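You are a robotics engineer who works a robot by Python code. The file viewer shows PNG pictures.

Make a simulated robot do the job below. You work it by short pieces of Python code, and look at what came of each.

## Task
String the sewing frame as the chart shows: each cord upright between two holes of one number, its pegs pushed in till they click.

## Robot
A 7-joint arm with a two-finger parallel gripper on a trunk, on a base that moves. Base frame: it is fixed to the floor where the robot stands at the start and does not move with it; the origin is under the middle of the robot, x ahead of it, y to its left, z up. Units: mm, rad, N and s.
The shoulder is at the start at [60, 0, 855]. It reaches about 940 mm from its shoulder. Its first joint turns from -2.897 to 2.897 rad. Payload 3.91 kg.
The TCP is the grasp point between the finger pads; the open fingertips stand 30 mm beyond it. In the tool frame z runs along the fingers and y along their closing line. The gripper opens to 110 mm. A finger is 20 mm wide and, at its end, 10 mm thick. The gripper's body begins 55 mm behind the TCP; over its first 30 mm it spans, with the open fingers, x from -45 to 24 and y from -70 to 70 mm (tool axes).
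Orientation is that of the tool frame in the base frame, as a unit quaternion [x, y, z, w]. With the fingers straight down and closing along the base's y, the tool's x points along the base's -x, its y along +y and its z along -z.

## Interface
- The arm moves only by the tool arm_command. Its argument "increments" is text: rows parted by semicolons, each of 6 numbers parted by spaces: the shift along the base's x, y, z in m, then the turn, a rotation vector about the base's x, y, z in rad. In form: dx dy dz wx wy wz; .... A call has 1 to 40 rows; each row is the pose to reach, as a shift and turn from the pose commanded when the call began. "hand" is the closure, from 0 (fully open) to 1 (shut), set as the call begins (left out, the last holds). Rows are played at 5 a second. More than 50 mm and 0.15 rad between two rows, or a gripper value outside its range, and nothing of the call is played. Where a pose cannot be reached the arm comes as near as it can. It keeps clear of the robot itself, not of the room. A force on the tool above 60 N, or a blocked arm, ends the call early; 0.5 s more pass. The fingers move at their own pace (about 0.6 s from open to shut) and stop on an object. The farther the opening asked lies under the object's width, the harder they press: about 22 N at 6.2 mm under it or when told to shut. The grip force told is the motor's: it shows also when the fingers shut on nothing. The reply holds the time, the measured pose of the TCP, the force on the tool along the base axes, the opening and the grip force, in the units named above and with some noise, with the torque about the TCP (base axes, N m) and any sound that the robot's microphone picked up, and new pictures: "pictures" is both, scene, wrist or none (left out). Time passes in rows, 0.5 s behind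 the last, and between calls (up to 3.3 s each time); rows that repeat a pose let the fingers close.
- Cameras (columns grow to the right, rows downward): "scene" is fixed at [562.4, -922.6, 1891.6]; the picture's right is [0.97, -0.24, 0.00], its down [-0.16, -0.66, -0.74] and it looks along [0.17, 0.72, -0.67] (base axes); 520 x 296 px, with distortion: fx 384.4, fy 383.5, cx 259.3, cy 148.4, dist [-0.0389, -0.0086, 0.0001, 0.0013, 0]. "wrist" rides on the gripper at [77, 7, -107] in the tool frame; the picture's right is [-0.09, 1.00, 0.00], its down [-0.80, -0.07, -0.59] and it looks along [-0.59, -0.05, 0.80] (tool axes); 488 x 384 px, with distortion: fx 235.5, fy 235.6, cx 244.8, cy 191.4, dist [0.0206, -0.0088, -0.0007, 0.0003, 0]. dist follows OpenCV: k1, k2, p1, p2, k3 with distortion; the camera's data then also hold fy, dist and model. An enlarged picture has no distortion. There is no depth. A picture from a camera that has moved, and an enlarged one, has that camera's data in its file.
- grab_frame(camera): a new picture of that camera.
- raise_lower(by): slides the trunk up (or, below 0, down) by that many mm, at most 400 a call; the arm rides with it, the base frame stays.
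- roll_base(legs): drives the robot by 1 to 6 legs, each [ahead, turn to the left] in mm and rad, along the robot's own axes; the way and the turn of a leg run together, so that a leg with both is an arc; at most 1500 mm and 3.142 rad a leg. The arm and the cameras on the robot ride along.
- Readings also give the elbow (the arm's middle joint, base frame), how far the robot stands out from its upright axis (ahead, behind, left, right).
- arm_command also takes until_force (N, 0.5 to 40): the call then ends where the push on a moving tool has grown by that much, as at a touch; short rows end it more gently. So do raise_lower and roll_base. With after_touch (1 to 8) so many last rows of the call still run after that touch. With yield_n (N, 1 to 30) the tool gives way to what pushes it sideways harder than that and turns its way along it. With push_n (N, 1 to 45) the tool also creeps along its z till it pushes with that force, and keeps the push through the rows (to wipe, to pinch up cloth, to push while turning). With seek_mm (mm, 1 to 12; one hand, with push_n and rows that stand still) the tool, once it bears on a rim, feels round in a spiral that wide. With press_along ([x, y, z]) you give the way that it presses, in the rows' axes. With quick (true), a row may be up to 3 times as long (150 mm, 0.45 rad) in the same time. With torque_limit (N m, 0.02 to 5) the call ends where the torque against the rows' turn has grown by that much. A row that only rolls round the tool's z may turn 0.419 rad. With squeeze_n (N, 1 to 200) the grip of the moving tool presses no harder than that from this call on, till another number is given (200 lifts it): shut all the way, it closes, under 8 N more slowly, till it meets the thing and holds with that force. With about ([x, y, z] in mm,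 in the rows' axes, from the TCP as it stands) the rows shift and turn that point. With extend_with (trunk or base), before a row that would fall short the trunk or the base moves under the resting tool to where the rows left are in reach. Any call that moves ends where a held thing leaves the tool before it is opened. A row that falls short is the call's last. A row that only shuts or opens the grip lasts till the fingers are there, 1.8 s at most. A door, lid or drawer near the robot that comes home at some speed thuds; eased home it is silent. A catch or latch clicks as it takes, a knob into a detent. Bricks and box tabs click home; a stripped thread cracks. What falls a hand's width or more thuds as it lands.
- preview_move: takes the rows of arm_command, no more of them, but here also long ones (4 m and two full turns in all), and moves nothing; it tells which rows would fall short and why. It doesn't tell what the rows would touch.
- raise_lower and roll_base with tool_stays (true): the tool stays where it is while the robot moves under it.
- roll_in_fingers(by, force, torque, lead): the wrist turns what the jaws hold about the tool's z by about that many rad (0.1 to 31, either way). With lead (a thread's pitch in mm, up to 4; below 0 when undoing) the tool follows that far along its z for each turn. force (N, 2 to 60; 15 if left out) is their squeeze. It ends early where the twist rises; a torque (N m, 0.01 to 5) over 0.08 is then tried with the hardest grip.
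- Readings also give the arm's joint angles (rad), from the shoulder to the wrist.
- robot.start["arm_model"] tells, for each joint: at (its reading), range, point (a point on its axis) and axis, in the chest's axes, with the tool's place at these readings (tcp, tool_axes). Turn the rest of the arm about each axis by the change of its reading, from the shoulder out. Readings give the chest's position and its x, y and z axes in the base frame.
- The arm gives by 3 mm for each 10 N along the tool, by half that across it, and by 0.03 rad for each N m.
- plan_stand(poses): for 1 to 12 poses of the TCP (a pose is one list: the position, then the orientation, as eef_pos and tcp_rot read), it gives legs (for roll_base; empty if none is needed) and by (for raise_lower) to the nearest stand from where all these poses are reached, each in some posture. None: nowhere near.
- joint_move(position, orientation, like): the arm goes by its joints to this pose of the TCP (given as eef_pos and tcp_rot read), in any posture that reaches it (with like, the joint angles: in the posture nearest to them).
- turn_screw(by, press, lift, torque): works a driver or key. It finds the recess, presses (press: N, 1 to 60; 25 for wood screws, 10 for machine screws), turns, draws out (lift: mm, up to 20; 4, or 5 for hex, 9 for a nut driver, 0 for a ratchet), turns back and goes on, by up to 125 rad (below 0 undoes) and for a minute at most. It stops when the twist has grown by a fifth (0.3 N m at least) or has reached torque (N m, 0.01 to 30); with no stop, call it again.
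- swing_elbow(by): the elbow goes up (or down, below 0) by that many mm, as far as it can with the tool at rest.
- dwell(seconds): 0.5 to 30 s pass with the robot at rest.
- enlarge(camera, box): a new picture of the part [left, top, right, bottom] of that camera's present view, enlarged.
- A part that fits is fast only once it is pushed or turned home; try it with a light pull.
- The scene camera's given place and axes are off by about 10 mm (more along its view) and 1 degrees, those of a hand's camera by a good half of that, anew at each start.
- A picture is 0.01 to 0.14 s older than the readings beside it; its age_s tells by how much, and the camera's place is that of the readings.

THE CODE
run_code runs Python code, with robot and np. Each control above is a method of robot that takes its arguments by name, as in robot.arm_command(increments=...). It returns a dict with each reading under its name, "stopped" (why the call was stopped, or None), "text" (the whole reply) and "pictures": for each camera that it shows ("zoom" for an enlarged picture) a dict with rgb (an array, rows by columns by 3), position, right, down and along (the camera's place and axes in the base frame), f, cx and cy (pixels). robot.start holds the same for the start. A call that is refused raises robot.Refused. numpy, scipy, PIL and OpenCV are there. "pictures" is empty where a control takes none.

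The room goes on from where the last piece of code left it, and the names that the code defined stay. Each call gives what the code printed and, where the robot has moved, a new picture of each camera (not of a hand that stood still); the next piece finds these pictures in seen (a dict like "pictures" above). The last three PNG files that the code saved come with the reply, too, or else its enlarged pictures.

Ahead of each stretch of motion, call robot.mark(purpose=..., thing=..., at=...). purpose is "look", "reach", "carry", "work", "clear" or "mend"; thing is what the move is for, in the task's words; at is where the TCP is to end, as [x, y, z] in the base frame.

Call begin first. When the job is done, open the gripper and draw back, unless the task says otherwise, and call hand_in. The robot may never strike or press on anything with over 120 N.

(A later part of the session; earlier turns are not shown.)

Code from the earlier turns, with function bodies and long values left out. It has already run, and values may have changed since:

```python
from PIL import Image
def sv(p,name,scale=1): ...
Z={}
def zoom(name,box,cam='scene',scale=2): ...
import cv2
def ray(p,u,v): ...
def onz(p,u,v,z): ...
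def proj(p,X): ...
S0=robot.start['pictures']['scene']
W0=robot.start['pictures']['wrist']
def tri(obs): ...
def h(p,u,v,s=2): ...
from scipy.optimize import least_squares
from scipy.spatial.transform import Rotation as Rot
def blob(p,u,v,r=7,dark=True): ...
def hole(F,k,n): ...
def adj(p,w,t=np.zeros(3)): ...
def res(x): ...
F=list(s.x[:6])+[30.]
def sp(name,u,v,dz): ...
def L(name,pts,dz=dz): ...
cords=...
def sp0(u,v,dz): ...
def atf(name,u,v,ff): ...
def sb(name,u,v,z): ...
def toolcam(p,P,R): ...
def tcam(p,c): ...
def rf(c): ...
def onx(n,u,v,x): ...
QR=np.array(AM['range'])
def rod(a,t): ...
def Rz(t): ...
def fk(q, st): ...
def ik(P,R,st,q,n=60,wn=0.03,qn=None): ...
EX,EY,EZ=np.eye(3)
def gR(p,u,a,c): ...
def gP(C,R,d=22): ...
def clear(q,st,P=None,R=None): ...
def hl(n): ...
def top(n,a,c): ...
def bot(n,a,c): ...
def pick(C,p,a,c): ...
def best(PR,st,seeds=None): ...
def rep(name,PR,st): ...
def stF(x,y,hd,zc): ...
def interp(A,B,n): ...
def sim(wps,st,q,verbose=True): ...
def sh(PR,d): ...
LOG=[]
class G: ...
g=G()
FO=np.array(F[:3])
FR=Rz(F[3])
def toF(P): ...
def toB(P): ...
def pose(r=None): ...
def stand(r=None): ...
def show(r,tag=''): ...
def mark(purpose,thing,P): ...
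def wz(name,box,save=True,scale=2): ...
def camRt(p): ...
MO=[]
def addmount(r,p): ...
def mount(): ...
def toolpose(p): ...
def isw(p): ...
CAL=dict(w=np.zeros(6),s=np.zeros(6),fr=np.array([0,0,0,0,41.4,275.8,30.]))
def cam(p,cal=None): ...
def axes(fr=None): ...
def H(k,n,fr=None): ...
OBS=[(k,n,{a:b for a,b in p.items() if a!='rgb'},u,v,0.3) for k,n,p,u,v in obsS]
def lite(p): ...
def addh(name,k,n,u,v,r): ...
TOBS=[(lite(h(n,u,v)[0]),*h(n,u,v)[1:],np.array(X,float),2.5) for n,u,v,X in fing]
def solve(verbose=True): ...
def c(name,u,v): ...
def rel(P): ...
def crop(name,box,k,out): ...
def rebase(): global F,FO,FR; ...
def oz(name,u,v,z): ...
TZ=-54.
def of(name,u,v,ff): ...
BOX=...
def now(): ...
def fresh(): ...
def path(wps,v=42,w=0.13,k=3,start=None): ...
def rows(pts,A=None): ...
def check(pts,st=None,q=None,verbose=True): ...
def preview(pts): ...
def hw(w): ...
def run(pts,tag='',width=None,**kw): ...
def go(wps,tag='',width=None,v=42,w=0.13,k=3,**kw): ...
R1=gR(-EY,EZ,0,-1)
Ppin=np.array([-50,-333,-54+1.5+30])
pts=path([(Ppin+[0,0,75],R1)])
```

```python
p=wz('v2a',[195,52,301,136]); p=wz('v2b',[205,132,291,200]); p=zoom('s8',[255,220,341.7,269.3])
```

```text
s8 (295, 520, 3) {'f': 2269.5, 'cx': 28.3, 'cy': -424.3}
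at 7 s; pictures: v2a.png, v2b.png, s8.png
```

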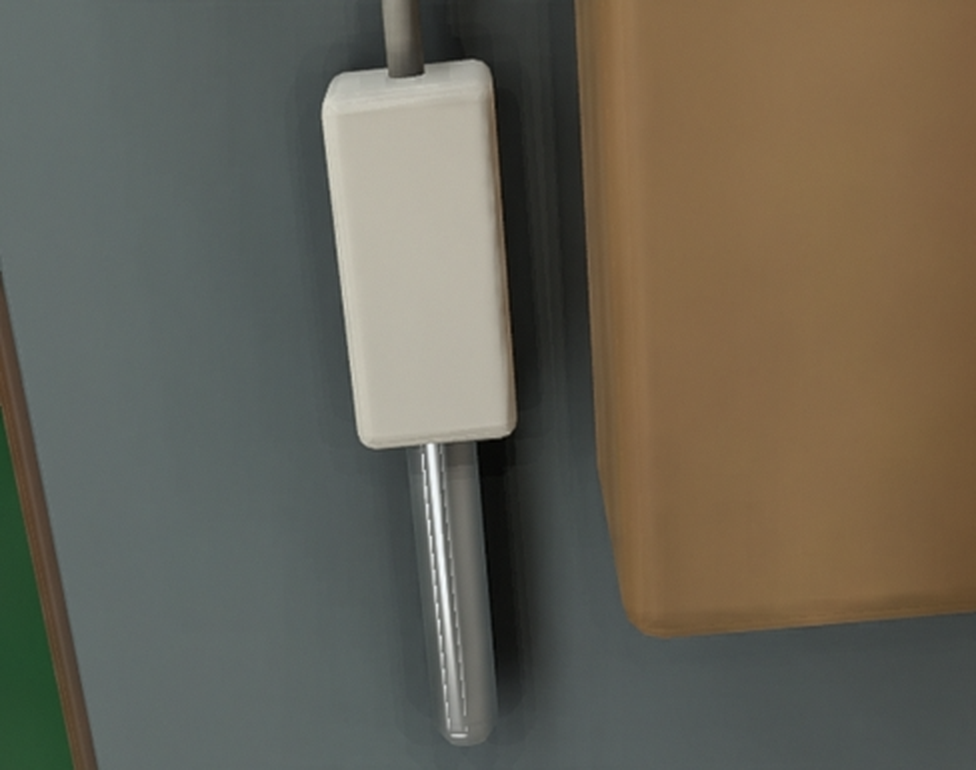

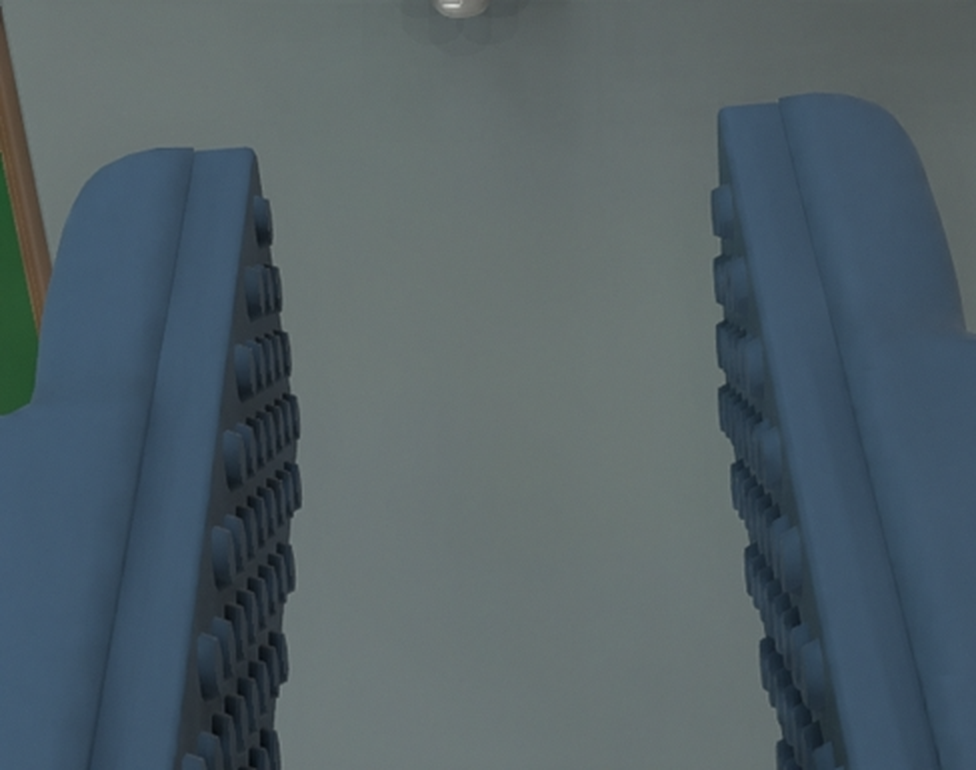

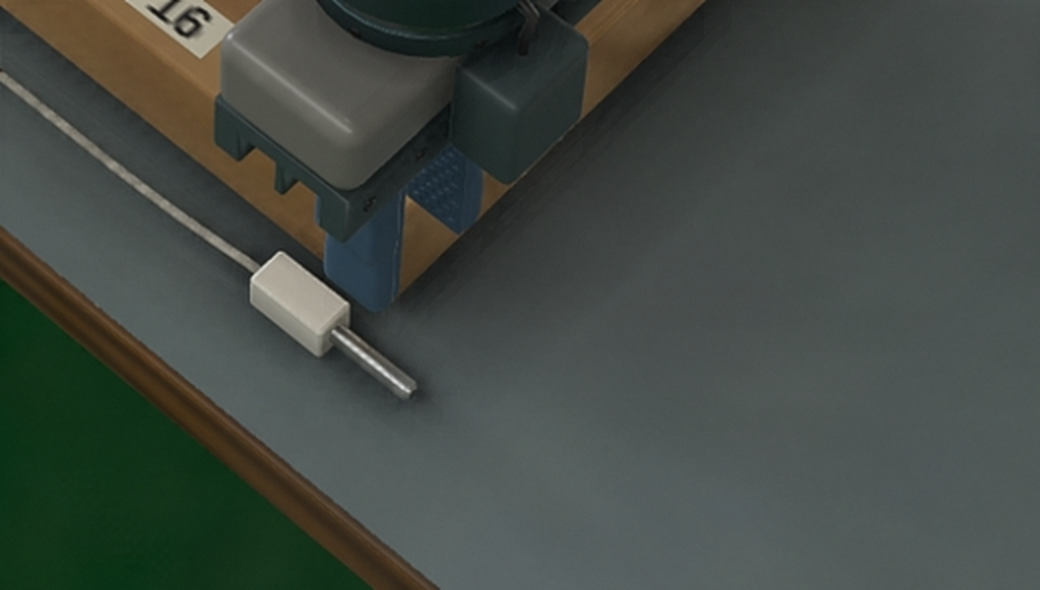

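```python
from scipy.ndimage import map_coordinates, gaussian_filter
SH=np.array([28.,14.5,30.,6.])  # body length, width, pin length, pin dia ; peg frame: x along pin, origin body centre
_sd=np.array([[np.cos(a)*np.cos(b),np.sin(a)*np.cos(b),np.sin(b)] for a in np.linspace(0,np.pi/2,5) for b in np.linspace(0,np.pi/2,5)])
_sg=np.array([[i,j,k] for i in(-1,1) for j in(-1,1) for k in(-1,1)],float)
_an=np.linspace(0,2*np.pi,48,endpoint=False)
def pegpts(sh,rr=1.3):
    hb=np.array([sh[0]/2,sh[1]/2,sh[1]/2])-rr
    body=(_sg[:,None,:]*(hb+rr*_sd)[None]).reshape(-1,3)
    ring=lambda x,r: np.c_[np.full(48,x),r*np.cos(_an),r*np.sin(_an)]
    e=sh[0]/2+sh[2]; r=sh[3]/2
    pin=np.vstack([ring(sh[0]/2,r),ring(e-1.3,r),ring(e-0.5,r-0.4),ring(e,r-1.2)])
    return body,pin
def raybox(o,D,lo,hi):
    with np.errstate(divide='ignore',invalid='ignore'):
        t1=(lo-o)/D;t2=(hi-o)/D
    a=np.minimum(t1,t2).max(1);b=np.maximum(t1,t2).min(1); return (a<b)&(a<0.995)&(b>0)
def occl(p,X):
    o=cam(p)['position']; m=np.zeros(len(X),bool)
    if isw(p):
        P,R=toolpose(p); w=p.get('gw',g.last['gripper_width'])/2
        ot=R.T@(o-P); Xt=(X-P)@R
        for lo,hi in(([-11,w-.7,-60],[11,w+15,31]),([-11,-w-15,-60],[11,-w+.7,31]),([-45,-70,-85],[25,70,-53])): m|=raybox(ot,Xt-ot,np.array(lo),np.array(hi))
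    return m
def contour(p,C,R,sh,step=5):
    cm=cam(p); parts=pegpts(sh); uv=[proj(cm,C+x@R.T) for x in parts]; hulls=[cv2.convexHull(u.astype(np.float32),returnPoints=False)[:,0] for u in uv]; out=[]
    for k in(0,1):
        hh=hulls[k]; other=uv[1-k][hulls[1-k]].astype(np.float32); cen=uv[k][hh].mean(0); acc=0
        for a,b in zip(hh,np.roll(hh,-1)):
            d=uv[k][b]-uv[k][a];Ln=np.linalg.norm(d)
            if Ln<1e-6: continue
            n=np.array([d[1],-d[0]])/Ln
            if n@(uv[k][a]-cen)<0:n=-n
            while acc<Ln:
                t=acc/Ln;x=uv[k][a]+d*t;acc+=step
                Xl=parts[k][a]*(1-t)+parts[k][b]*t
                if cv2.pointPolygonTest(other,(float(x[0]),float(x[1])),True)>-2: continue
                out.append((k,a,b,t,n,C+R@Xl))
            acc-=Ln
    if not out: return out
    X=np.array([o[5] for o in out]); m=occl(p,X); U=proj(cm,X); Hh,Ww=p['rgb'].shape[:2]
    cord=proj(cm,C+np.outer([-sh[0]/2,-sh[0]/2-20],R[:,0])); rad=2.6*cm['f']/np.linalg.norm(C-cm['position'])
    dd=cord[1]-cord[0]; tt=np.clip((U-cord[0])@dd/(dd@dd),0,1); m|=np.linalg.norm(U-cord[0]-tt[:,None]*dd,axis=1)<rad
    m|=(U[:,0]<4)|(U[:,1]<4)|(U[:,0]>Ww-5)|(U[:,1]>Hh-5)
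    return [o for o,mm in zip(out,m) if not mm]
def cpos(p,con,C,R,sh):
    parts=pegpts(sh); X=np.array([parts[k][a]*(1-t)+parts[k][b]*t for k,a,b,t,n,_ in con]); return proj(cam(p),C+X@R.T)
def fitpeg(names,C,R,shape=False,rad=(2.0,1.2,0.7,0.5,0.4),prior=None,parts=(0,1),verbose=True,shift=0.0):
    # rad: search radii in mm ; prior: fn(C,R)->residuals ; shift: allowed per-view image shift (mm)
    C=np.array(C,float);sh=SH.copy()
    for rm in rad:
        data=[]
        for nm in names:
            p=Z[nm]; cm=cam(p); ppm=cm['f']/np.linalg.norm(C-cm['position'])
            con=[o for o in contour(p,C,R,sh,step=max(2,ppm*0.8)) if o[0] in parts]
            if len(con)<3: continue
            if '_sm' not in p: p['_sm']=gaussian_filter(np.sqrt(np.asarray(p['rgb']).astype(float)+8),(0.7,0.7,0))
            U=cpos(p,con,C,R,sh);N=np.array([o[4] for o in con]);rp=max(2,rm*ppm);ss=np.arange(-rp-1,rp+1.01,0.25)
            pr=0
            for tq in(-1.5,0,1.5):
                Q=U[:,None]+N[:,None]*ss[None,:,None]+np.c_[N[:,1],-N[:,0]][:,None]*tq
                pr=pr+np.stack([map_coordinates(p['_sm'][...,ch],[Q[...,1],Q[...,0]],order=1,mode='nearest') for ch in range(3)],-1)/3
            gr=np.linalg.norm(pr[:,6:]-pr[:,:-6],axis=2); s2=ss[3:-3]; gw=gr*np.exp(-0.5*(s2/rp)**2); j=gw.argmax(1); st=gr[np.arange(len(j)),j]
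            wt=np.clip((st-0.25)/0.8,0,1)*((j>0)&(j<len(s2)-1))
            data.append((p,con,N,U+N*s2[j][:,None],wt/max(0.6,0.08*ppm),ppm))
        nv=len(data)
        def rs(x):
            C1=C+x[:3];R1=Rot.from_rotvec(x[3:6]).as_matrix()@R;s1=sh+x[6:10]*shape;r=[]
            for i,(p,con,N,T,wt,ppm) in enumerate(data): r.append(((cpos(p,con,C1,R1,s1)+x[10+2*i:12+2*i]*ppm*shift*(i>0)-T)*N).sum(1)*wt)
            r.append(np.r_[x[:3]/5,x[3:6]/0.15,x[6:10]/2,x[10:]*3])
            if prior: r.append(np.atleast_1d(prior(C1,R1)))
            return np.concatenate(r)
        s=least_squares(rs,np.zeros(10+2*nv),loss='soft_l1',x_scale=np.r_[1,1,1,.03,.03,.03,[1]*(4+2*nv)],max_nfev=12)
        C=C+s.x[:3];R=Rot.from_rotvec(s.x[3:6]).as_matrix()@R;sh=sh+s.x[6:10]*shape
    sd=np.sqrt(np.diag(np.linalg.inv(s.jac.T@s.jac)))
    if verbose: print('C',C.round(2),'axis',R[:,0].round(3).tolist(),'y',R[:,1].round(3).tolist(),'sd',sd[:3].round(2),(sd[3:6]*57.3).round(1),'rms %.2f'%np.std(s.fun),sh.round(2) if shape else '','shifts',(s.x[12:]*shift).round(2))
    g.sh=sh
    return C,R
def overlay(names,C,R,out='ov.png',extra=None,sh=None,size=480):
    ims=[];sh=SH if sh is None else sh
    for nm in names:
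        p=Z[nm];cm=cam(p);uv=[proj(cm,C+x@R.T) for x in pegpts(sh)];al=np.vstack(uv+([proj(cm,np.array(extra))] if extra is not None else []))
        ce=(al.min(0)+al.max(0))/2;k=size/(np.ptp(al,axis=0).max()*1.35)
        A=np.array([[k,0,size/2-k*ce[0]],[0,k,size/2-k*ce[1]]]);im=cv2.warpAffine(np.asarray(p['rgb']).astype(np.uint8),A,(size,size),flags=cv2.INTER_CUBIC)
        for u in uv:
            hu=cv2.convexHull(((u-ce)*k+size/2).astype(np.float32))[:,0]; cv2.polylines(im,[np.round(hu*16).astype(np.int32)],True,(255,0,0),1,cv2.LINE_AA,4)
        if extra is not None:
            for q in (proj(cm,np.array(extra))-ce)*k+size/2: cv2.circle(im,tuple(np.round(q*16).astype(int).tolist()),16,(0,255,0),-1,cv2.LINE_AA,4)
        ims.append(im)
    Image.fromarray(np.hstack(ims)).save(out)
def pegR(p,u): 
    p=np.array(p,float);p/=np.linalg.norm(p);y=np.cross(u,p);y/=np.linalg.norm(y);return np.array([p,y,np.cross(p,y)]).T
TOBS=[(p,u,v,X+np.array([0,0.7*np.sign(X[1]),0]),sg) for p,u,v,X,sg in TOBS]
TOBS+=[(lite(h('v2b',u,v)[0]),*h('v2b',u,v)[1:],np.array(X),4.) for u,v,X in[(254,147,[10,-12.2-.7,30]),(719,108,[10,12.2+.7,30])]]
s=solve()
Z['v1a']['gw']=110;Z['v1c']['gw']=110;Z['v1b']['gw']=110
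C,R=fitpeg(['v2a','v1a','s6'],[-50,-299,-46],pegR(-EY,EZ),shape=True,shift=1.0)
overlay(['v2a','v1a','s6'],C,R,sh=g.sh)
```

```text
w [-0.01  0.28  0.21] [-4.14  3.4   0.85] sd [0.34 0.28 0.19] [0.85 0.93 0.59]
s [-0.68 -0.02  0.69] [-6.3  3.1  5.1]
fr [-1.   -0.04  1.61] -0.045 [ 45.52 275.23  30.01] sd [1.84 0.99 1.69 0.   2.08 0.86 0.05] rms 0.34
C [ -50.58 -299.48  -43.95] axis [-0.0, -0.998, 0.063] y [0.97, -0.015, -0.241] sd [0.04 0.08 0.39] [0.3 0.9 0.1] rms 0.65 [28.65 13.48 29.1   3.81] shifts [-0.75  0.22 -0.54  0.03]
at 7 s; pictures: ov.png
```

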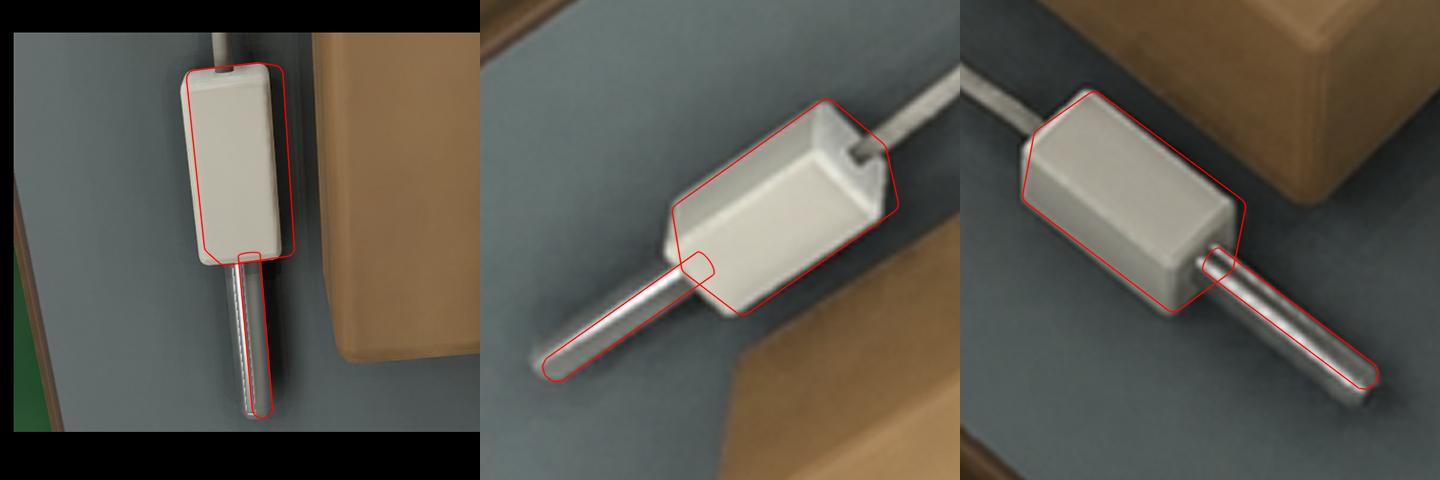

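```python
def coarse(names,C,R,rng=5.):
    obs=[]
    for nm in names:
        p=Z[nm];cm=cam(p);ppm=cm['f']/np.linalg.norm(C-cm['position'])
        con=[o for o in contour(p,C,R,SH,step=max(2,ppm*1.0)) if o[0]==0]
        if '_sm' not in p: p['_sm']=gaussian_filter(np.sqrt(np.asarray(p['rgb']).astype(float)+8),(0.7,0.7,0))
        U=cpos(p,con,C,R,SH);N=np.array([o[4] for o in con]);e=max(1.5,0.6*ppm)
        gx=np.arange(-rng,rng+.01,0.3)*ppm;D=np.stack(np.meshgrid(gx,gx),-1).reshape(-1,2)
        sm=lambda Q: np.stack([map_coordinates(p['_sm'][...,ch],[Q[...,1],Q[...,0]],order=1,mode='nearest') for ch in range(3)],-1)
        Q=U[None]+D[:,None];sc=np.sqrt(np.linalg.norm(sm(Q+N*e)-sm(Q-N*e),axis=2)).mean(1)
        d=D[sc.argmax()];obs.append((cm,*(proj(cm,C)[0]+d)))
    A=np.eye(3)*0.01;b=A@C
    for cm,u,v in obs:
        o,d=ray(cm,u,v);M=(np.eye(3)-np.outer(d,d))*(200/np.linalg.norm(C-o))**0.5;A=A+M;b=b+M@o
    return np.linalg.solve(A,b)
flat=lambda C,R: np.r_[R[2,0]/0.003,R[2,1]/0.003]
nm=['v2a','v1a','s6'];R=pegR(-EY,EZ);C=coarse(nm,np.array([-50,-299,-46.]),R);print(C)
C,R=fitpeg(nm,C,R,shape=True,shift=1.0,parts=(0,),prior=flat,rad=(1.5,1,.6,.5))
overlay(nm,C,R,sh=g.sh)
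o=cam(Z['v2a'])
for u,v in[(406,450),(477,445),(436,725),(497,720),(467,745)]: print(oz('v2a',u,v,C[2]))
```

```text
[ -51.97 -299.38  -42.24]
C [ -51.88 -299.18  -42.15] axis [-0.0, -1.0, 0.0] y [1.0, -0.0, 0.001] sd [0.02 0.09 0.46] [0.2 0.2 0.1] rms 0.30 [27.79 14.02 30.    6.  ] shifts [-0.25  0.15  0.17  0.34]
[ -55.04 -315.03  -42.15]
[ -48.6  -315.17  -42.15]
[ -54.83 -341.19  -42.15]
[ -48.86 -341.22  -42.15]
[ -51.99 -343.51  -42.15]
at 7 s; pictures: ov.png
```

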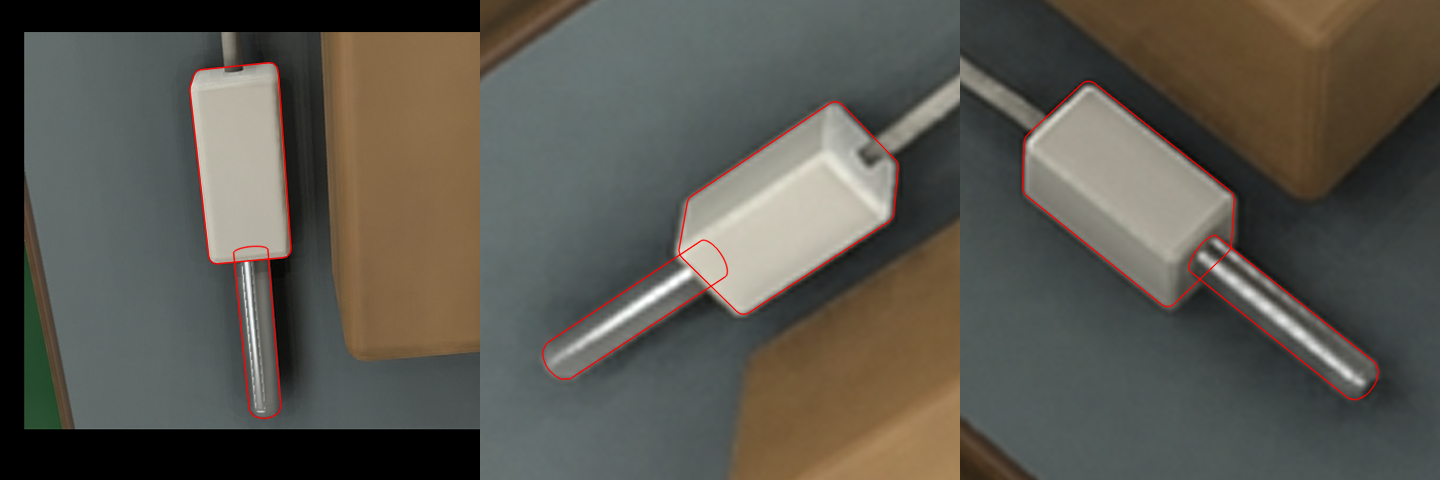

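```python
SH=np.array([28.,14.,30.,6.3]); ZP=-42.3
print('board right edge',oz('v2a',800,626,1.6))
mark('reach','pin of the white cord in front of the frame',[-52,-334,-16])
go([(np.array([-51.9,-334.5,-15.8]),R1)],'down',v=25,k=2)
```

```text
board right edge [ -25.12 -318.4     1.6 ]
down t 8.5 P [ -51.7 -334.3  -14.2] z [0.005, -0.004, -1.0] x [-0.001, 1.0, -0.004] Fo [-0.1  0.4 -0.1] w 24.4 0.0 q [ 0.33  1.04 -0.12  1.35  0.14  0.76  0.51] stop None
   >> joints allow a turn about the tool's z of: [2.967, -4.189]
   off [-0.29  1.71  0.18] [-0.24 -0.22 -0.05] elbow [-187. -103.  416.] chest z 257
at 9 s; pictures: scene, wrist
```

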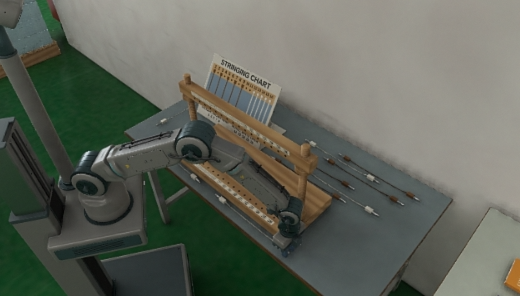

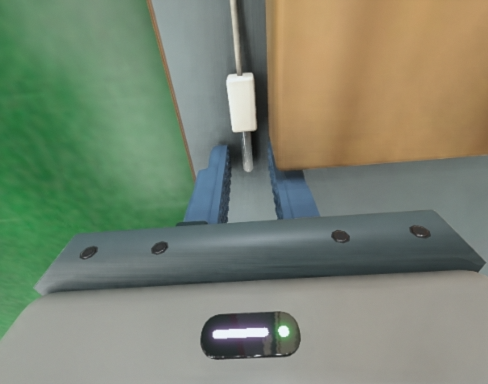

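```python
print(np.array(MO)*[1,1,1,57.3,57.3,57.3])
print(g.tp[0], seen['wrist']['position'], g.img['position'], g.img['right'].tolist(), seen['wrist']['right'].tolist())
print(fresh()[0])
def wzp(name,C,R=None,m=1.35,extra=None,save=False):
    cm=cam(g.img); pts=np.vstack([C+x@R.T for x in pegpts(SH)]) if R is not None else np.array(C)
    if extra is not None: pts=np.vstack([pts,extra])
    uv=proj(cm,pts);ce=(uv.min(0)+uv.max(0))/2;sz=np.ptp(uv,axis=0)*m;w=max(sz[0],sz[1]*488/384,82);hh=w*384/488
    b=[ce[0]-w/2,ce[1]-hh/2,ce[0]+w/2,ce[1]+hh/2];b=np.clip(b,0,[488,384,488,384])
    p=wz(name,b,save=save);p['gw']=g.last['gripper_width'];return p
wzp('v3',C,R)
C2=coarse(['v3'],C,R);C2,R2=fitpeg(['v3'],C2,R,parts=(0,),prior=flat,rad=(1.5,1,.6,.5))
C3,R3=fitpeg(['v2a'],C,R,parts=(0,),prior=flat,rad=(1.5,1,.6,.5))
overlay(['v3'],C2,R2)
for tag,r in LOG[-3:]:
    c_=toF(r['chest position']); ax=np.array(r['chest axes']); st=(c_[0],c_[1],np.arctan2(ax[0,1],ax[0,0])-F[3],c_[2]); print(tag,fk(np.array(r['joint angles']),st)[0],toF(r['eef_pos']),r['chest position'],r['chest axes'])
```

```text
[[  76.9     6.9  -106.6     0.      0.      0.  ]
 [  76.41    6.85 -107.1     0.03    0.13   -0.03]
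 [  76.93    8.26 -106.45    0.02   -0.01   -0.1 ]
 [  78.72    6.95 -104.81    0.08    0.04    0.09]]
[ -52.19 -332.79  -15.62] [ 778.5 -170.9  858.5] [ 778.5 -170.9  858.5] [0.8912, 0.4535, 0.0029] [0.8912, 0.4535, 0.0029]
[ -52.19 -332.79  -15.62]
C [ -53.37 -296.87  -43.11] axis [-0.001, -1.0, 0.0] y [1.0, -0.001, 0.0] sd [0.02 0.05 0.17] [0.2 0.2 0.1] rms 0.33  shifts []
C [ -51.9  -299.31  -42.81] axis [-0.001, -1.0, 0.002] y [1.0, -0.001, -0.0] sd [0.02 0.05 0.24] [0.2 0.2 0.1] rms 0.36  shifts []
roll [-196.51 -120.34  289.6 ] [-196.87 -119.02  289.52] [190.2, -1.0, 1025.5] [[1.0, -0.0018, -0.0002], [0.0018, 1.0, 0.0], [0.0002, 0.0, 1.0]]
hover [ -49.09 -334.75   53.68] [ -50.18 -333.21   53.02] [190.1, -1.1, 1025.5] [[1.0, -0.0018, 0.0], [0.0018, 1.0, 0.0], [0.0, 0.0, 1.0]]
down [ -51.84 -336.37  -14.87] [ -51.68 -334.28  -14.18] [190.1, -1.1, 1025.5] [[1.0, -0.0018, 0.0], [0.0018, 1.0, 0.0], [0.0, 0.0, 1.0]]
at 9 s; pictures: ov.png
```

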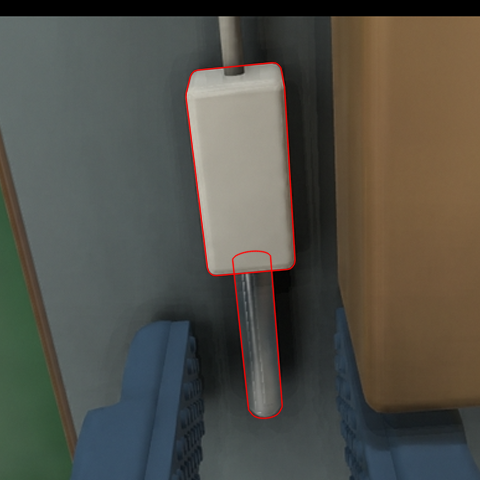

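```python
def fuse(r,p):
    a=pose(r);b=toolpose(p); return ((a[0]*0.6+b[0]*0.4),Rot.from_matrix(np.array([a[1],b[1]])).mean().as_matrix())
def setcam(p,tp):
    Rm,tm=mount(); p['_Rt']=(tp[1]@Rm,tp[0]+tp[1]@tm); return p
def toolpose(p):
    Rc,tc=p['_Rt'] if '_Rt' in p else camRt(p); Rm,tm=mount(); R=Rc@Rm.T; return tc-R@tm,R
def rawtool(p):
    Rc,tc=camRt(p); Rm,tm=mount(); R=Rc@Rm.T; return tc-R@tm,R
def fuse(r,p):
    a=pose(r);b=rawtool(p); return ((a[0]*0.6+b[0]*0.4),Rot.from_matrix(np.array([a[1],b[1]])).mean().as_matrix())
def wz(name,box,save=True,scale=2):
    p=dict(robot.enlarge(camera='wrist',box=[float(b) for b in box])['pictures']['zoom']); setcam(p,g.tp); p['gw']=g.last['gripper_width']; Z[name]=p
    if save: sv(p,name+'.png',scale)
    return p
def update(r,expect=None,wt=0.4):
    p=r['pictures'].get('wrist') or robot.grab_frame(camera='wrist')['pictures']['wrist']
    addmount(r,p); g.img=dict(p); m=fuse(r,p); g.meas=m
    if expect is not None and np.linalg.norm(expect[0]-m[0])<3 and not r['stopped']:
        g.tp=(m[0]*(1-wt)+expect[0]*wt,m[1])
    else: g.tp=m
    setcam(g.img,g.tp); g.img['gw']=r['gripper_width']
def run(pts,tag='',width=None,**kw):
    if width is not None: kw['hand']=hw(width)
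    A=now(); r=robot.arm_command(increments=rows(pts),pictures='wrist',**kw)
    d=np.linalg.norm(pts[-1][0]-A[0]); update(r,pts[-1],0.6 if d<40 else 0.25)
    show(r,tag); print('   off',(g.meas[0]-pts[-1][0]).round(2),(Rot.from_matrix(g.meas[1]@pts[-1][1].T).as_rotvec()*57.3).round(2),'elbow',toF(r['elbow']).round(0),'chest z %.0f'%stand()[3])
    return r
g.tp=fuse(g.last,g.img); setcam(g.img,g.tp)
P,Rr=now(); print(P)
mark('work','draw the white cord\'s peg clear of the board by its pin',P+[0,-68,0])
A=(P+[-1,0,-0.8],Rr)
pts=[A,A]+path([(A[0]+[-2,-68,0.5],Rr)],v=22,k=2,start=A); check(pts)
run(pts,'pull',width=0)
```

```text
[ -51.88 -333.69  -14.76]
rows 8 q [ 0.41  1.18 -0.11  1.04  0.13  0.92  0.48] err 0 margin 0.88 dq 0.08 q6min 0.75 (29, 'hand(10, 58, -69)', 'postR')
pull t 10.6 P [ -54.1 -402.4  -17.2] z [0.005, -0.004, -1.0] x [-0.001, 1.0, -0.004] Fo [-0.3  0.2 -0.9] w 5.2 22.2 q [ 0.41  1.18 -0.12  1.03  0.14  0.93  0.48] stop None
   >> joints allow a turn about the tool's z of: [2.793, -4.014]
   off [ 0.39 -0.94 -2.12] [ 0.01 -0.01  0.03] elbow [-200. -134.  365.] chest z 257
at 11 s; pictures: scene, wrist
```

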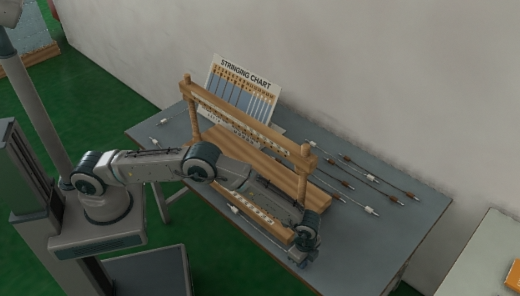

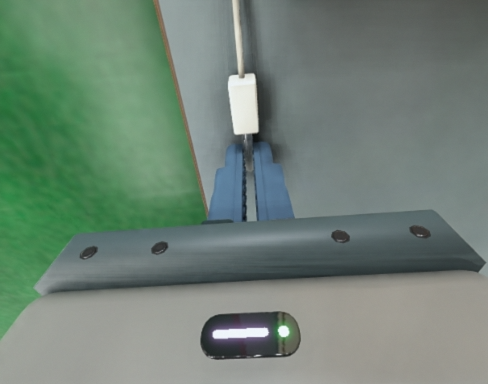

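```python
def locate(name,C,R,prior=None,rng=5,more=(),rad=(1.5,1,.6,.5),out='ov.png',extra=None):
    wzp(name,np.array(C,float),R,m=1.5,extra=extra); nm=[name]+list(more)
    C=coarse([name],np.array(C,float),R,rng); C,R=fitpeg(nm,C,R,parts=(0,),prior=prior,rad=rad,shift=1.0); overlay(nm,C,R,out,extra=extra)
    P,Rt=now(); print('   in tool',(Rt.T@(C-P)).round(2),(Rt.T@R[:,0]).round(3))
    return C,R
C,R=locate('v4',[-54,-367,-43],pegR(-EY,EZ),flat)
def grasp(C,p,u,a,c,s0=2.,h0=None):
    p=np.array(p,float);p/=np.linalg.norm(p);u=np.array(u,float);u=u-p*(u@p);u/=np.linalg.norm(u)
    Rg=gR(p,u,a,c)
    if h0 is None: h0=-5.3+10*np.sin(np.radians(a))
    return np.array(C)+p*s0+u*h0-30*Rg[:,2],Rg
Gp=grasp(C,R[:,0],EZ,20,-1); print(Gp[0])
A=now(); A2=(A[0]+[0,0,1.5],A[1])
pts=[A]+path([(A2[0]+[0,3,1.5],A[1]),Gp],v=15,w=0.09,k=2); check(pts)
print([round(min((P+Rr@[sx,0,30])[2] for sx in(-10,10))-(C[2]-7),1) for P,Rr in pts])
```

```text
C [ -55.1  -366.5   -40.31] axis [0.002, -1.0, -0.001] y [1.0, 0.002, 0.0] sd [0.02 0.05 0.18] [0.2 0.2 0.1] rms 0.40  shifts []
   in tool [35.99 -0.6  23.51] [-1.    0.    0.01]
[ -55.11 -358.26  -13.99]
rows 8 q [ 0.17  1.   -0.29  1.53  0.06  0.36  0.67] err 0 margin 0.88 dq 0.12 q6min 0.36 (30, 'hand(10, 58, -95)', 'postR')
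[np.float64(0.6), np.float64(1.8), np.float64(2.7), np.float64(2.5), np.float64(2.1), np.float64(1.8), np.float64(1.7), np.float64(1.7)]
at 11 s; pictures: ov.png
```

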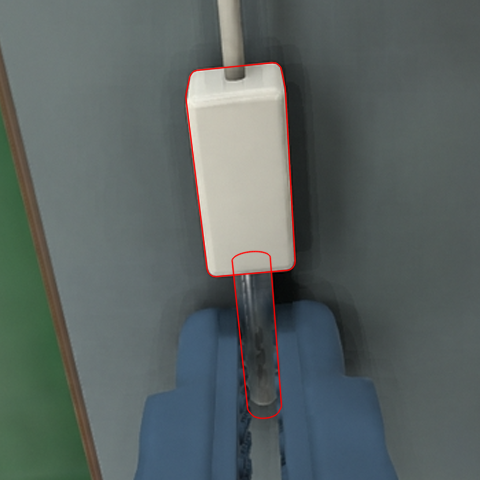

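```python
C=np.array([-55.,-367.,-42.7]); Gp=grasp(C,-EY,EZ,20,-1)
A=now(); pts=[A]+path([(A[0]+[0,3,2],A[1]),Gp],v=15,w=0.09,k=2)
mark('reach','peg of the white cord',Gp[0]); run(pts,'onto body',width=24)
C,R=locate('v5',C,pegR(-EY,EZ),flat)
print(grasp(C,R[:,0],EZ,20,-1)[0]-now()[0])
```

```text
onto body t 12.8 P [ -55.2 -361.1  -15.8] z [0.002, -0.337, -0.942] x [-0.003, 0.942, -0.337] Fo [-0.3  0.2 -0.4] w 24.1 0.1 q [ 0.17  1.01 -0.3   1.52  0.08  0.37  0.65] stop None
   >> joints allow a turn about the tool's z of: [3.142, -4.538]
   off [-0.59 -1.88  0.53] [ 0.22 -0.07  0.16] elbow [-154.  -64.  429.] chest z 257
C [ -55.37 -367.7   -42.71] axis [0.003, -1.0, -0.007] y [1.0, 0.003, 0.0] sd [0.02 0.17 0.16] [0.3 0.1 0.1] rms 0.44  shifts []
   in tool [ 1.93  0.01 27.7 ] [-0.94  0.    0.34]
[ 0.04  0.52 -0.35]
at 13 s; pictures: scene, wrist, ov.png
```

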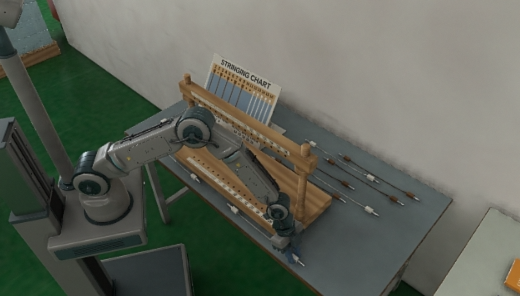

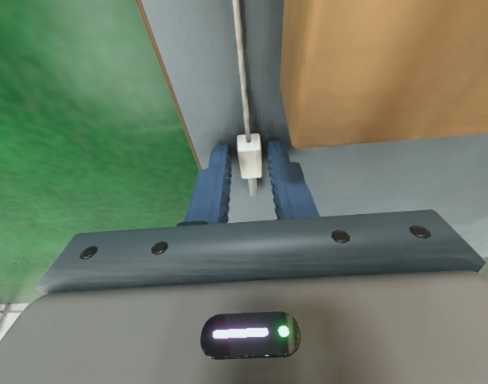

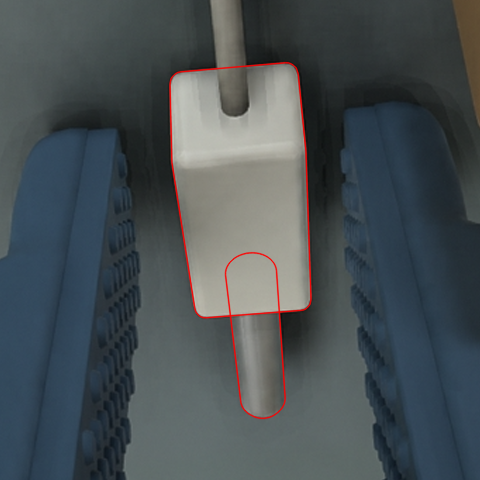

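```python
def inhand(C,R):
    P,Rt=now(); g.hC=Rt.T@(C-P); g.hR=Rt.T@R
def holdpose(C,p,Rnom):
    # tool pose that puts the held peg's centre at C with its pin along p ; Rnom nominal tool rotation
    a=Rnom@g.hR[:,0]; w=np.cross(a,p); Rt=Rot.from_rotvec(w/max(np.linalg.norm(w),1e-9)*np.arctan2(np.linalg.norm(w),a@p)).as_matrix()@Rnom
    return np.array(C,float)-Rt@g.hC,Rt
inhand(C,R); g.hC[1]=0
A=now(); Ax=axes()
Rtop=Ax@gR(EX,EZ,20,-1)
pre=holdpose(H('T',16)-Ax[:,0]*(44+42),Ax[:,0],Rtop)
mid=holdpose([-68,-315,90],Rz(0.35)@-EY,Rz(0.35)@gR(-EY,EZ,20,-1))
mid2=holdpose([-66,-235,235],Rz(1.3)@-EY,Rz(1.3)@gR(-EY,EZ,20,-1))
pts=[A,A]+path([(A[0]+[-2,0,25],A[1]),mid,(*mid2,28),(*pre,15)],v=36,k=4); check(pts); preview(pts)
mark('carry','white cord to top hole 16',pre[0]); run(pts,'lift',width=0)
```

```text
rows 21 q [ 0.78  0.34  0.5   1.69  0.14  0.92 -0.96] err 0 margin 0.70 dq 0.15 q6min 0.37 (30, 'hand(10, 58, -95)', 'postR')
preview: every row is in reach
lift t 17.7 P [ -48.6 -223.2  302.6] z [0.351, -0.005, -0.936] x [-0.936, 0.002, -0.351] Fo [ 0.5  0.2 -1.2] w 13.0 21.6 q [ 0.82  0.35  0.55  1.7   0.12  0.91 -0.94] stop None
   >> joints allow a turn about the tool's z of: [4.189, -2.967]
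   off [ 0.47  1.87 -0.68] [-0.2  -0.31 -0.14] elbow [-354.   20.  605.] chest z 257
at 18 s; pictures: scene, wrist
```

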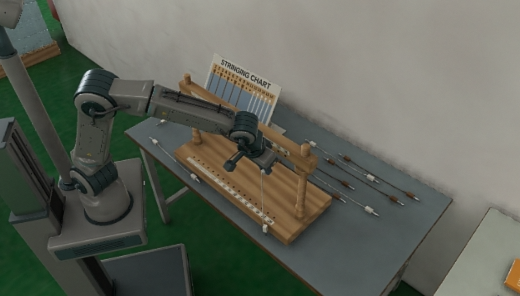

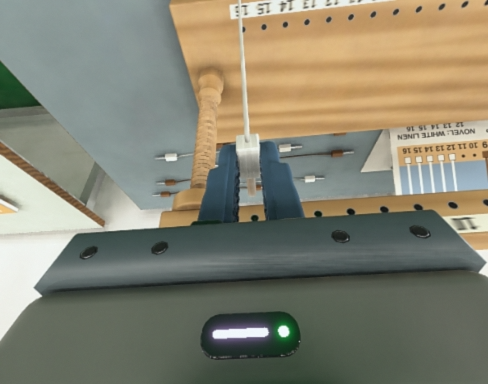

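```python
def findhole(name,k,n,rng=4.,plot=None):
    p=Z[name];cm=cam(p);Hc=H(k,n);Ax=axes();e1=Ax[:,1];e2=Ax[:,0] if k=='B' else Ax[:,2]
    gs=0.25;ax=np.arange(-rng-6.5,rng+6.51,gs);A,B=np.meshgrid(ax,ax)
    X=Hc+A.reshape(-1,1)*e1+B.reshape(-1,1)*e2;uv=proj(cm,X);Hh,Ww=p['rgb'].shape[:2]
    u0=proj(cm,Hc)[0]
    if not(0<u0[0]<Ww and 0<u0[1]<Hh) or (Hc-cm['position'])@cm['along']<20: return None
    im=map_coordinates(np.sqrt(np.asarray(p['rgb'])[...,0].astype(np.float32)+5),[uv[:,1],uv[:,0]],order=1,mode='nearest').reshape(A.shape).astype(np.float32)
    t=np.arange(-6,6.01,gs);rr=np.hypot(*np.meshgrid(t,t));T=np.clip((rr-3.45)/0.8+.5,0,1).astype(np.float32)
    cc=cv2.matchTemplate(im,T,cv2.TM_CCOEFF_NORMED);j,i=np.unravel_index(cc.argmax(),cc.shape)
    if min(i,j)==0 or i==cc.shape[1]-1 or j==cc.shape[0]-1: return None
    sub=lambda a,b,c_:0.5*(a-c_)/(a-2*b+c_)
    a=ax[0]+6+(i+sub(*cc[j,i-1:i+2]))*gs;b=ax[0]+6+(j+sub(*cc[j-1:j+2,i]))*gs
    Xh=Hc+a*e1+b*e2;ring=Xh+4.2*(np.outer(np.cos(_an[::6]),e1)+np.outer(np.sin(_an[::6]),e2));ur=proj(cm,ring)
    if ur.min()<0 or ur[:,0].max()>Ww-1 or ur[:,1].max()>Hh-1 or occl(p,ring).any(): return None
    return Xh,float(cc.max()),proj(cm,Xh)[0],(round(a,2),round(b,2))
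VIEWS=[]
def holes(view,boxes,rng=4.,thr=0.88,skip=()):
    got=[]
    for i,b in enumerate(boxes):
        nm='%s_%d'%(view,i);wz(nm,b,save=False)
        for k in 'BT':
            for n in range(1,17):
                if (k,n) in skip: continue
                f=findhole(nm,k,n,rng)
                if f and f[1]>thr: got.append((k,n,nm,f))
    print([(k,n,round(f[1],2),*map(float,f[3])) for k,n,nm,f in got]); return got
wz('v6',[205,125,300,225])
got6=holes('v6',[[228,0,358,102],[358,0,488,102],[225,175,330,250],[305,150,425,245]],rng=6)
zoom('s9',[225,195,311.7,244.3]); zoom('s10',[215,125,330,245])
```

```text
[('B', 11, 0.98, 0.13, 1.42), ('B', 12, 0.97, 0.11, 1.39), ('B', 13, 0.98, 0.13, 1.41), ('B', 14, 0.98, 0.16, 1.43), ('B', 15, 0.98, 0.2, 1.44), ('B', 6, 0.97, 0.2, 1.35), ('B', 7, 0.97, 0.15, 1.37), ('B', 8, 0.97, 0.14, 1.4), ('B', 9, 0.97, 0.12, 1.42), ('B', 10, 0.98, 0.11, 1.43)]
s9 (295, 520, 3) {'f': 2284.8, 'cx': 206.2, 'cy': -278.0}
s10 (295, 520, 3) {'f': 940.5, 'cx': 227.6, 'cy': 57.4}
at 22 s; pictures: v6.png, s9.png, s10.png
```

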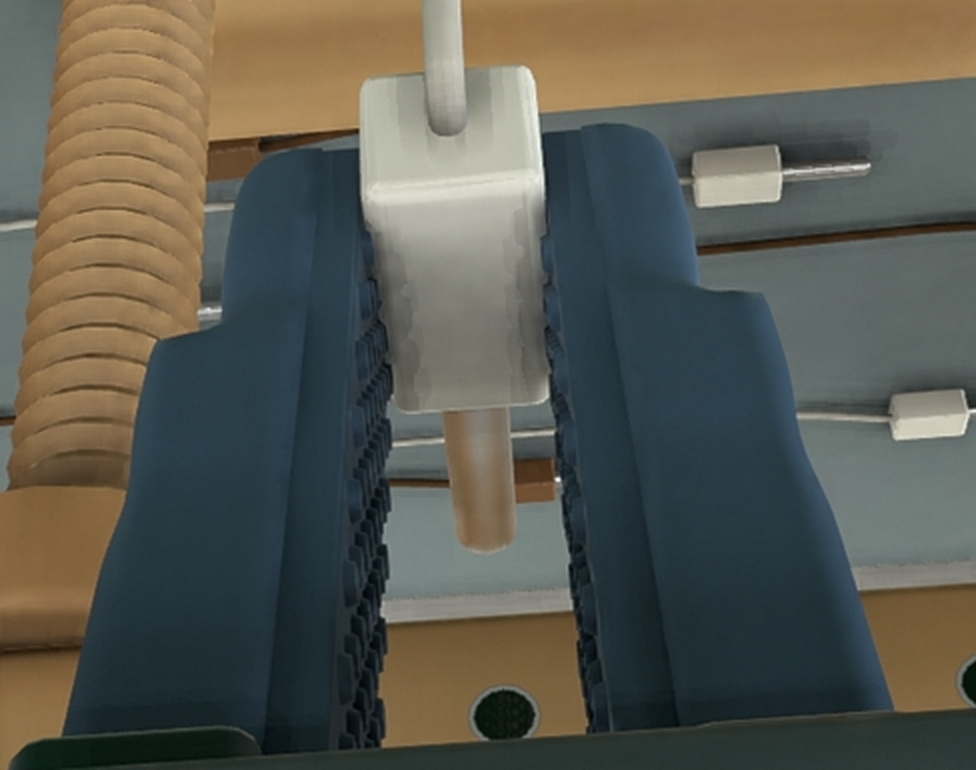

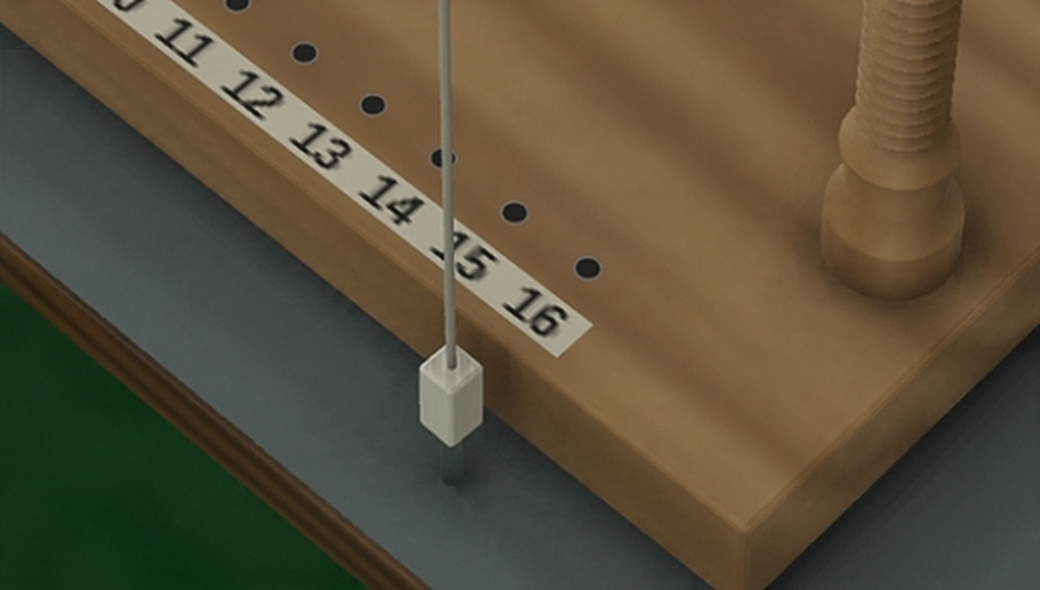

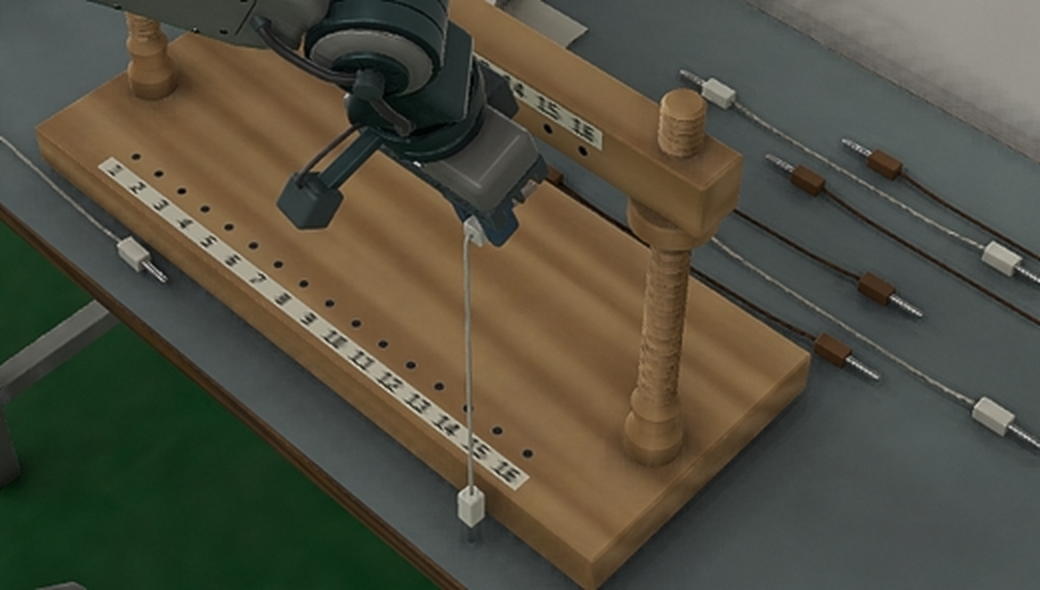

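```python
def occl(p,X):
    o=cam(p)['position']; m=np.zeros(len(X),bool)
    if isw(p):
        P,R=toolpose(p); w=p.get('gw',g.last['gripper_width'])/2
        ot=R.T@(o-P); Xt=(X-P)@R
        for lo,hi in(([-10.5,w-.2,-60],[10.5,w+10.5,30.5]),([-10.5,-w-10.5,-60],[10.5,-w+.2,30.5]),([-10.5,w,-60],[10.5,w+15,4]),([-10.5,-w-15,-60],[10.5,-w,4])): m|=raybox(ot,Xt-ot,np.array(lo),np.array(hi))
        cm=cam(p);D=X-o;x=D@cm['right']/(D@cm['along']);y=D@cm['down']/(D@cm['along'])
        m|=(y*235.6+191.4>221.5-(x*235.5+244.8-245)*0.066-0.8)
    return m
got6=[]
for nm in ['v6_0','v6_1','v6_2','v6_3','v6']:
    for k in 'BT':
        for n in range(1,17):
            f=findhole(nm,k,n,6)
            if f and f[1]>0.85: got6.append((k,n,nm,f))
print([(k,n,nm,round(f[1],2),*map(float,f[3])) for k,n,nm,f in got6])
WV={}   # wrist views: id -> list of (k,n,p,u,v,sigma)
WV['v1']=[o for o in OBS if isw(o[2])]; OBS=[o for o in OBS if not isw(o[2])]
def addview(vid,got):
    WV[vid]=[(k,n,lite2(Z[nm]),*f[2],max(0.3,Z[nm]['f']*0.0005)) for k,n,nm,f in got]
def lite2(p): return {a:b for a,b in p.items() if a not in('rgb','_sm')}
def pert(cm,d):
    return adj(cm,d[:3],d[3:])
def solve(verbose=True):
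    ids=[i for i in WV if WV[i]]
    for o in TOBS: o[0]['_tp']=toolpose(o[0])
    def un(x): return dict(w=x[:6],s=x[6:12],fr=x[12:19])
    def grp(obs):
        d={}
        for k,n,p,u,v,sg in obs: d.setdefault((p['f'],p['cx'],p['cy']),(p,[]))[1].append((k=='T',n,u,v,sg))
        return [(p,np.array(a,float)) for p,a in d.values()]
    GS=grp(OBS);GW=[grp(WV[i]) for i in ids]
    def HH(a,fr): return fr[:3]+np.c_[a[:,0]*fr[4],-fr[6]*(a[:,1]-8.5),a[:,0]*fr[5]]@Rz(fr[3]).T
    def rs(x):
        cal=un(x);r=[]
        for p,a in GS: r.append(((proj(cam(p,cal),HH(a,cal['fr']))-a[:,2:4])/a[:,4:5]).ravel())
        for i,G_ in enumerate(GW):
            d=x[19+6*i:25+6*i]
            for p,a in G_: r.append(((proj(pert(cam(p,cal),d),HH(a,cal['fr']))-a[:,2:4])/a[:,4:5]).ravel())
            r.append(np.r_[d[:3]/0.0015,d[3:]/0.7])
        for p,u,v,X,sg in TOBS:
            P,R=p['_tp']; r.append((proj(cam(p,cal),P+R@X)[0]-[u,v])/sg)
        r.append(np.r_[x[:3]/0.008,x[3:6]/4,x[6:9]/0.014,x[9:12]/10,(x[18]-30)/0.01]); return np.concatenate(r)
    s=least_squares(rs,np.r_[CAL['w'],CAL['s'],CAL['fr'],np.zeros(6*len(ids))],x_scale=np.r_[[.01]*3,[3]*3,[.01]*3,[5]*3,1,1,1,.01,1,1,.1,([.002]*3+[1]*3)*len(ids)],loss='soft_l1',f_scale=2,max_nfev=25)
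    CAL.update(un(s.x)); sd=np.sqrt(np.diag(np.linalg.inv(s.jac.T@s.jac)))
    if verbose:
        print('w',(s.x[:3]*57.3).round(2),s.x[3:6].round(2),'sd',(sd[:3]*57.3).round(2),sd[3:6].round(2),' s',(s.x[6:9]*57.3).round(2),s.x[9:12].round(1))
        print('fr',s.x[12:15].round(2),round(s.x[15]*57.3,3),s.x[16:19].round(2),'sd',sd[12:19].round(2),'rms',np.std(s.fun).round(2))
        print('views',{i:s.x[22+6*j:25+6*j].round(1).tolist() for j,i in list(enumerate(ids))[-6:]})
    return s
addview('v6',got6); s=solve()
def held(name,out='ov.png',extra=None,parts=(0,1)):
    P,Rt=now();C=P+Rt@g.hC;R=Rt@g.hR
    if name not in Z: wzp(name,C,R,m=1.4,extra=extra)
    pr=lambda C1,R1: np.r_[(Rt.T@R1[:,0])[1]/0.01,(Rt.T@R1[:,2])[1]/0.004]
    C,R=fitpeg([name],C,R,parts=(0,),prior=pr,rad=(1.2,.8,.5),verbose=False)
    C,R=fitpeg([name],C,R,parts=parts,prior=pr,rad=(.5,.4,.3)); overlay([name],C,R,out,extra=extra); inhand(C,R)
    print('   in tool',g.hC.round(2),g.hR[:,0].round(3),'tip',(C+44*R[:,0]).round(2)); return C,R
C,R=held('v6')
C2,R2=fitpeg(['s9'],coarse(['s9'],np.array([-60,-223,-2.]),pegR(-EZ,-EX),12),pegR(-EZ,-EX),prior=lambda C,R:(C[1]+223)/1.); overlay(['s9'],C2,R2,'ov2.png')
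```

```text
[('B', 11, 'v6_0', 0.98, 0.13, 1.42), ('B', 12, 'v6_0', 0.97, 0.11, 1.39), ('B', 13, 'v6_0', 0.98, 0.13, 1.41), ('B', 14, 'v6_0', 0.98, 0.16, 1.43), ('B', 15, 'v6_0', 0.98, 0.2, 1.44), ('B', 6, 'v6_1', 0.97, 0.2, 1.35), ('B', 7, 'v6_1', 0.97, 0.15, 1.37), ('B', 8, 'v6_1', 0.97, 0.14, 1.4), ('B', 9, 'v6_1', 0.97, 0.12, 1.42), ('B', 10, 'v6_1', 0.98, 0.11, 1.43)]
w [0.   0.32 0.13] [-3.49  4.15  0.95] sd [0.27 0.21 0.14] [0.63 0.75 0.58]  s [-0.62 -0.05  0.57] [-5.3  3.3  5.9]
fr [0.09 0.52 1.99] 0.064 [ 45.1  275.27  30.  ] sd [1.36 0.78 1.11 0.   2.03 0.74 0.01] rms 0.32
views {'v1': [0.3, 0.0, -0.1], 'v6': [-0.3, -0.0, 0.1]}
C [ -41.06 -223.87  277.39] axis [1.0, -0.006, -0.001] y [0.006, 1.0, -0.005] sd [0.21 0.02 0.2 ] [0.2 0.2 0. ] rms 0.62  shifts []
   in tool [ 1.48 -0.11 26.78] [-0.94 -0.    0.35] tip [   2.94 -224.12  277.36]
C [ -57.42 -222.95   -5.08] axis [0.007, -0.002, -1.0] y [-0.023, -1.0, 0.002] sd [0.91 0.87 1.78] [0.3 0.3 1.5] rms 0.21  shifts []
at 22 s; pictures: ov.png, ov2.png
```

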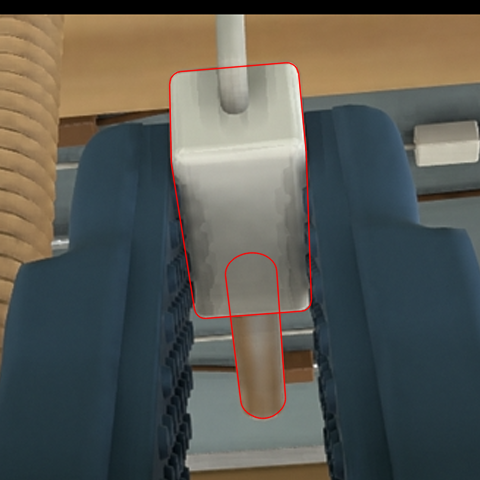

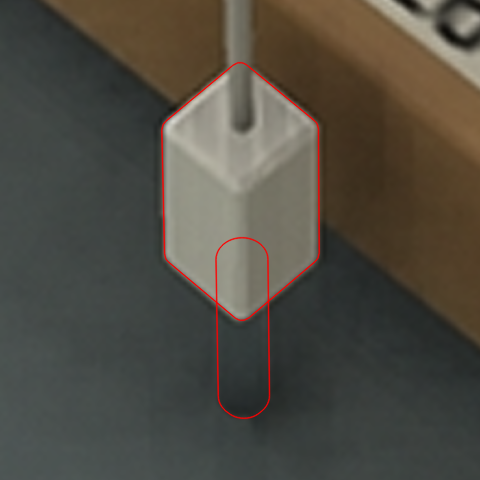

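```python
print(of('v6',504,713,H('T',16)[0]),H('T',16),proj(cam(Z['v6']),H('T',16))*2)
sv(Z['v6_3'],'a.png',2)
print([ (n,(proj(cam(Z['v6_3']),H('T',n))[0]*2).round()) for n in range(11,17)])
```

```text
[  45.44 -224.36  277.16] [  45.44 -224.43  277.26] [[502.95 713.31]]
[(11, array([924., 461.])), (12, array([650., 479.])), (13, array([381., 497.])), (14, array([115., 514.])), (15, array([-147.,  532.])), (16, array([-405.,  549.]))]
at 22 s; pictures: a.png
```

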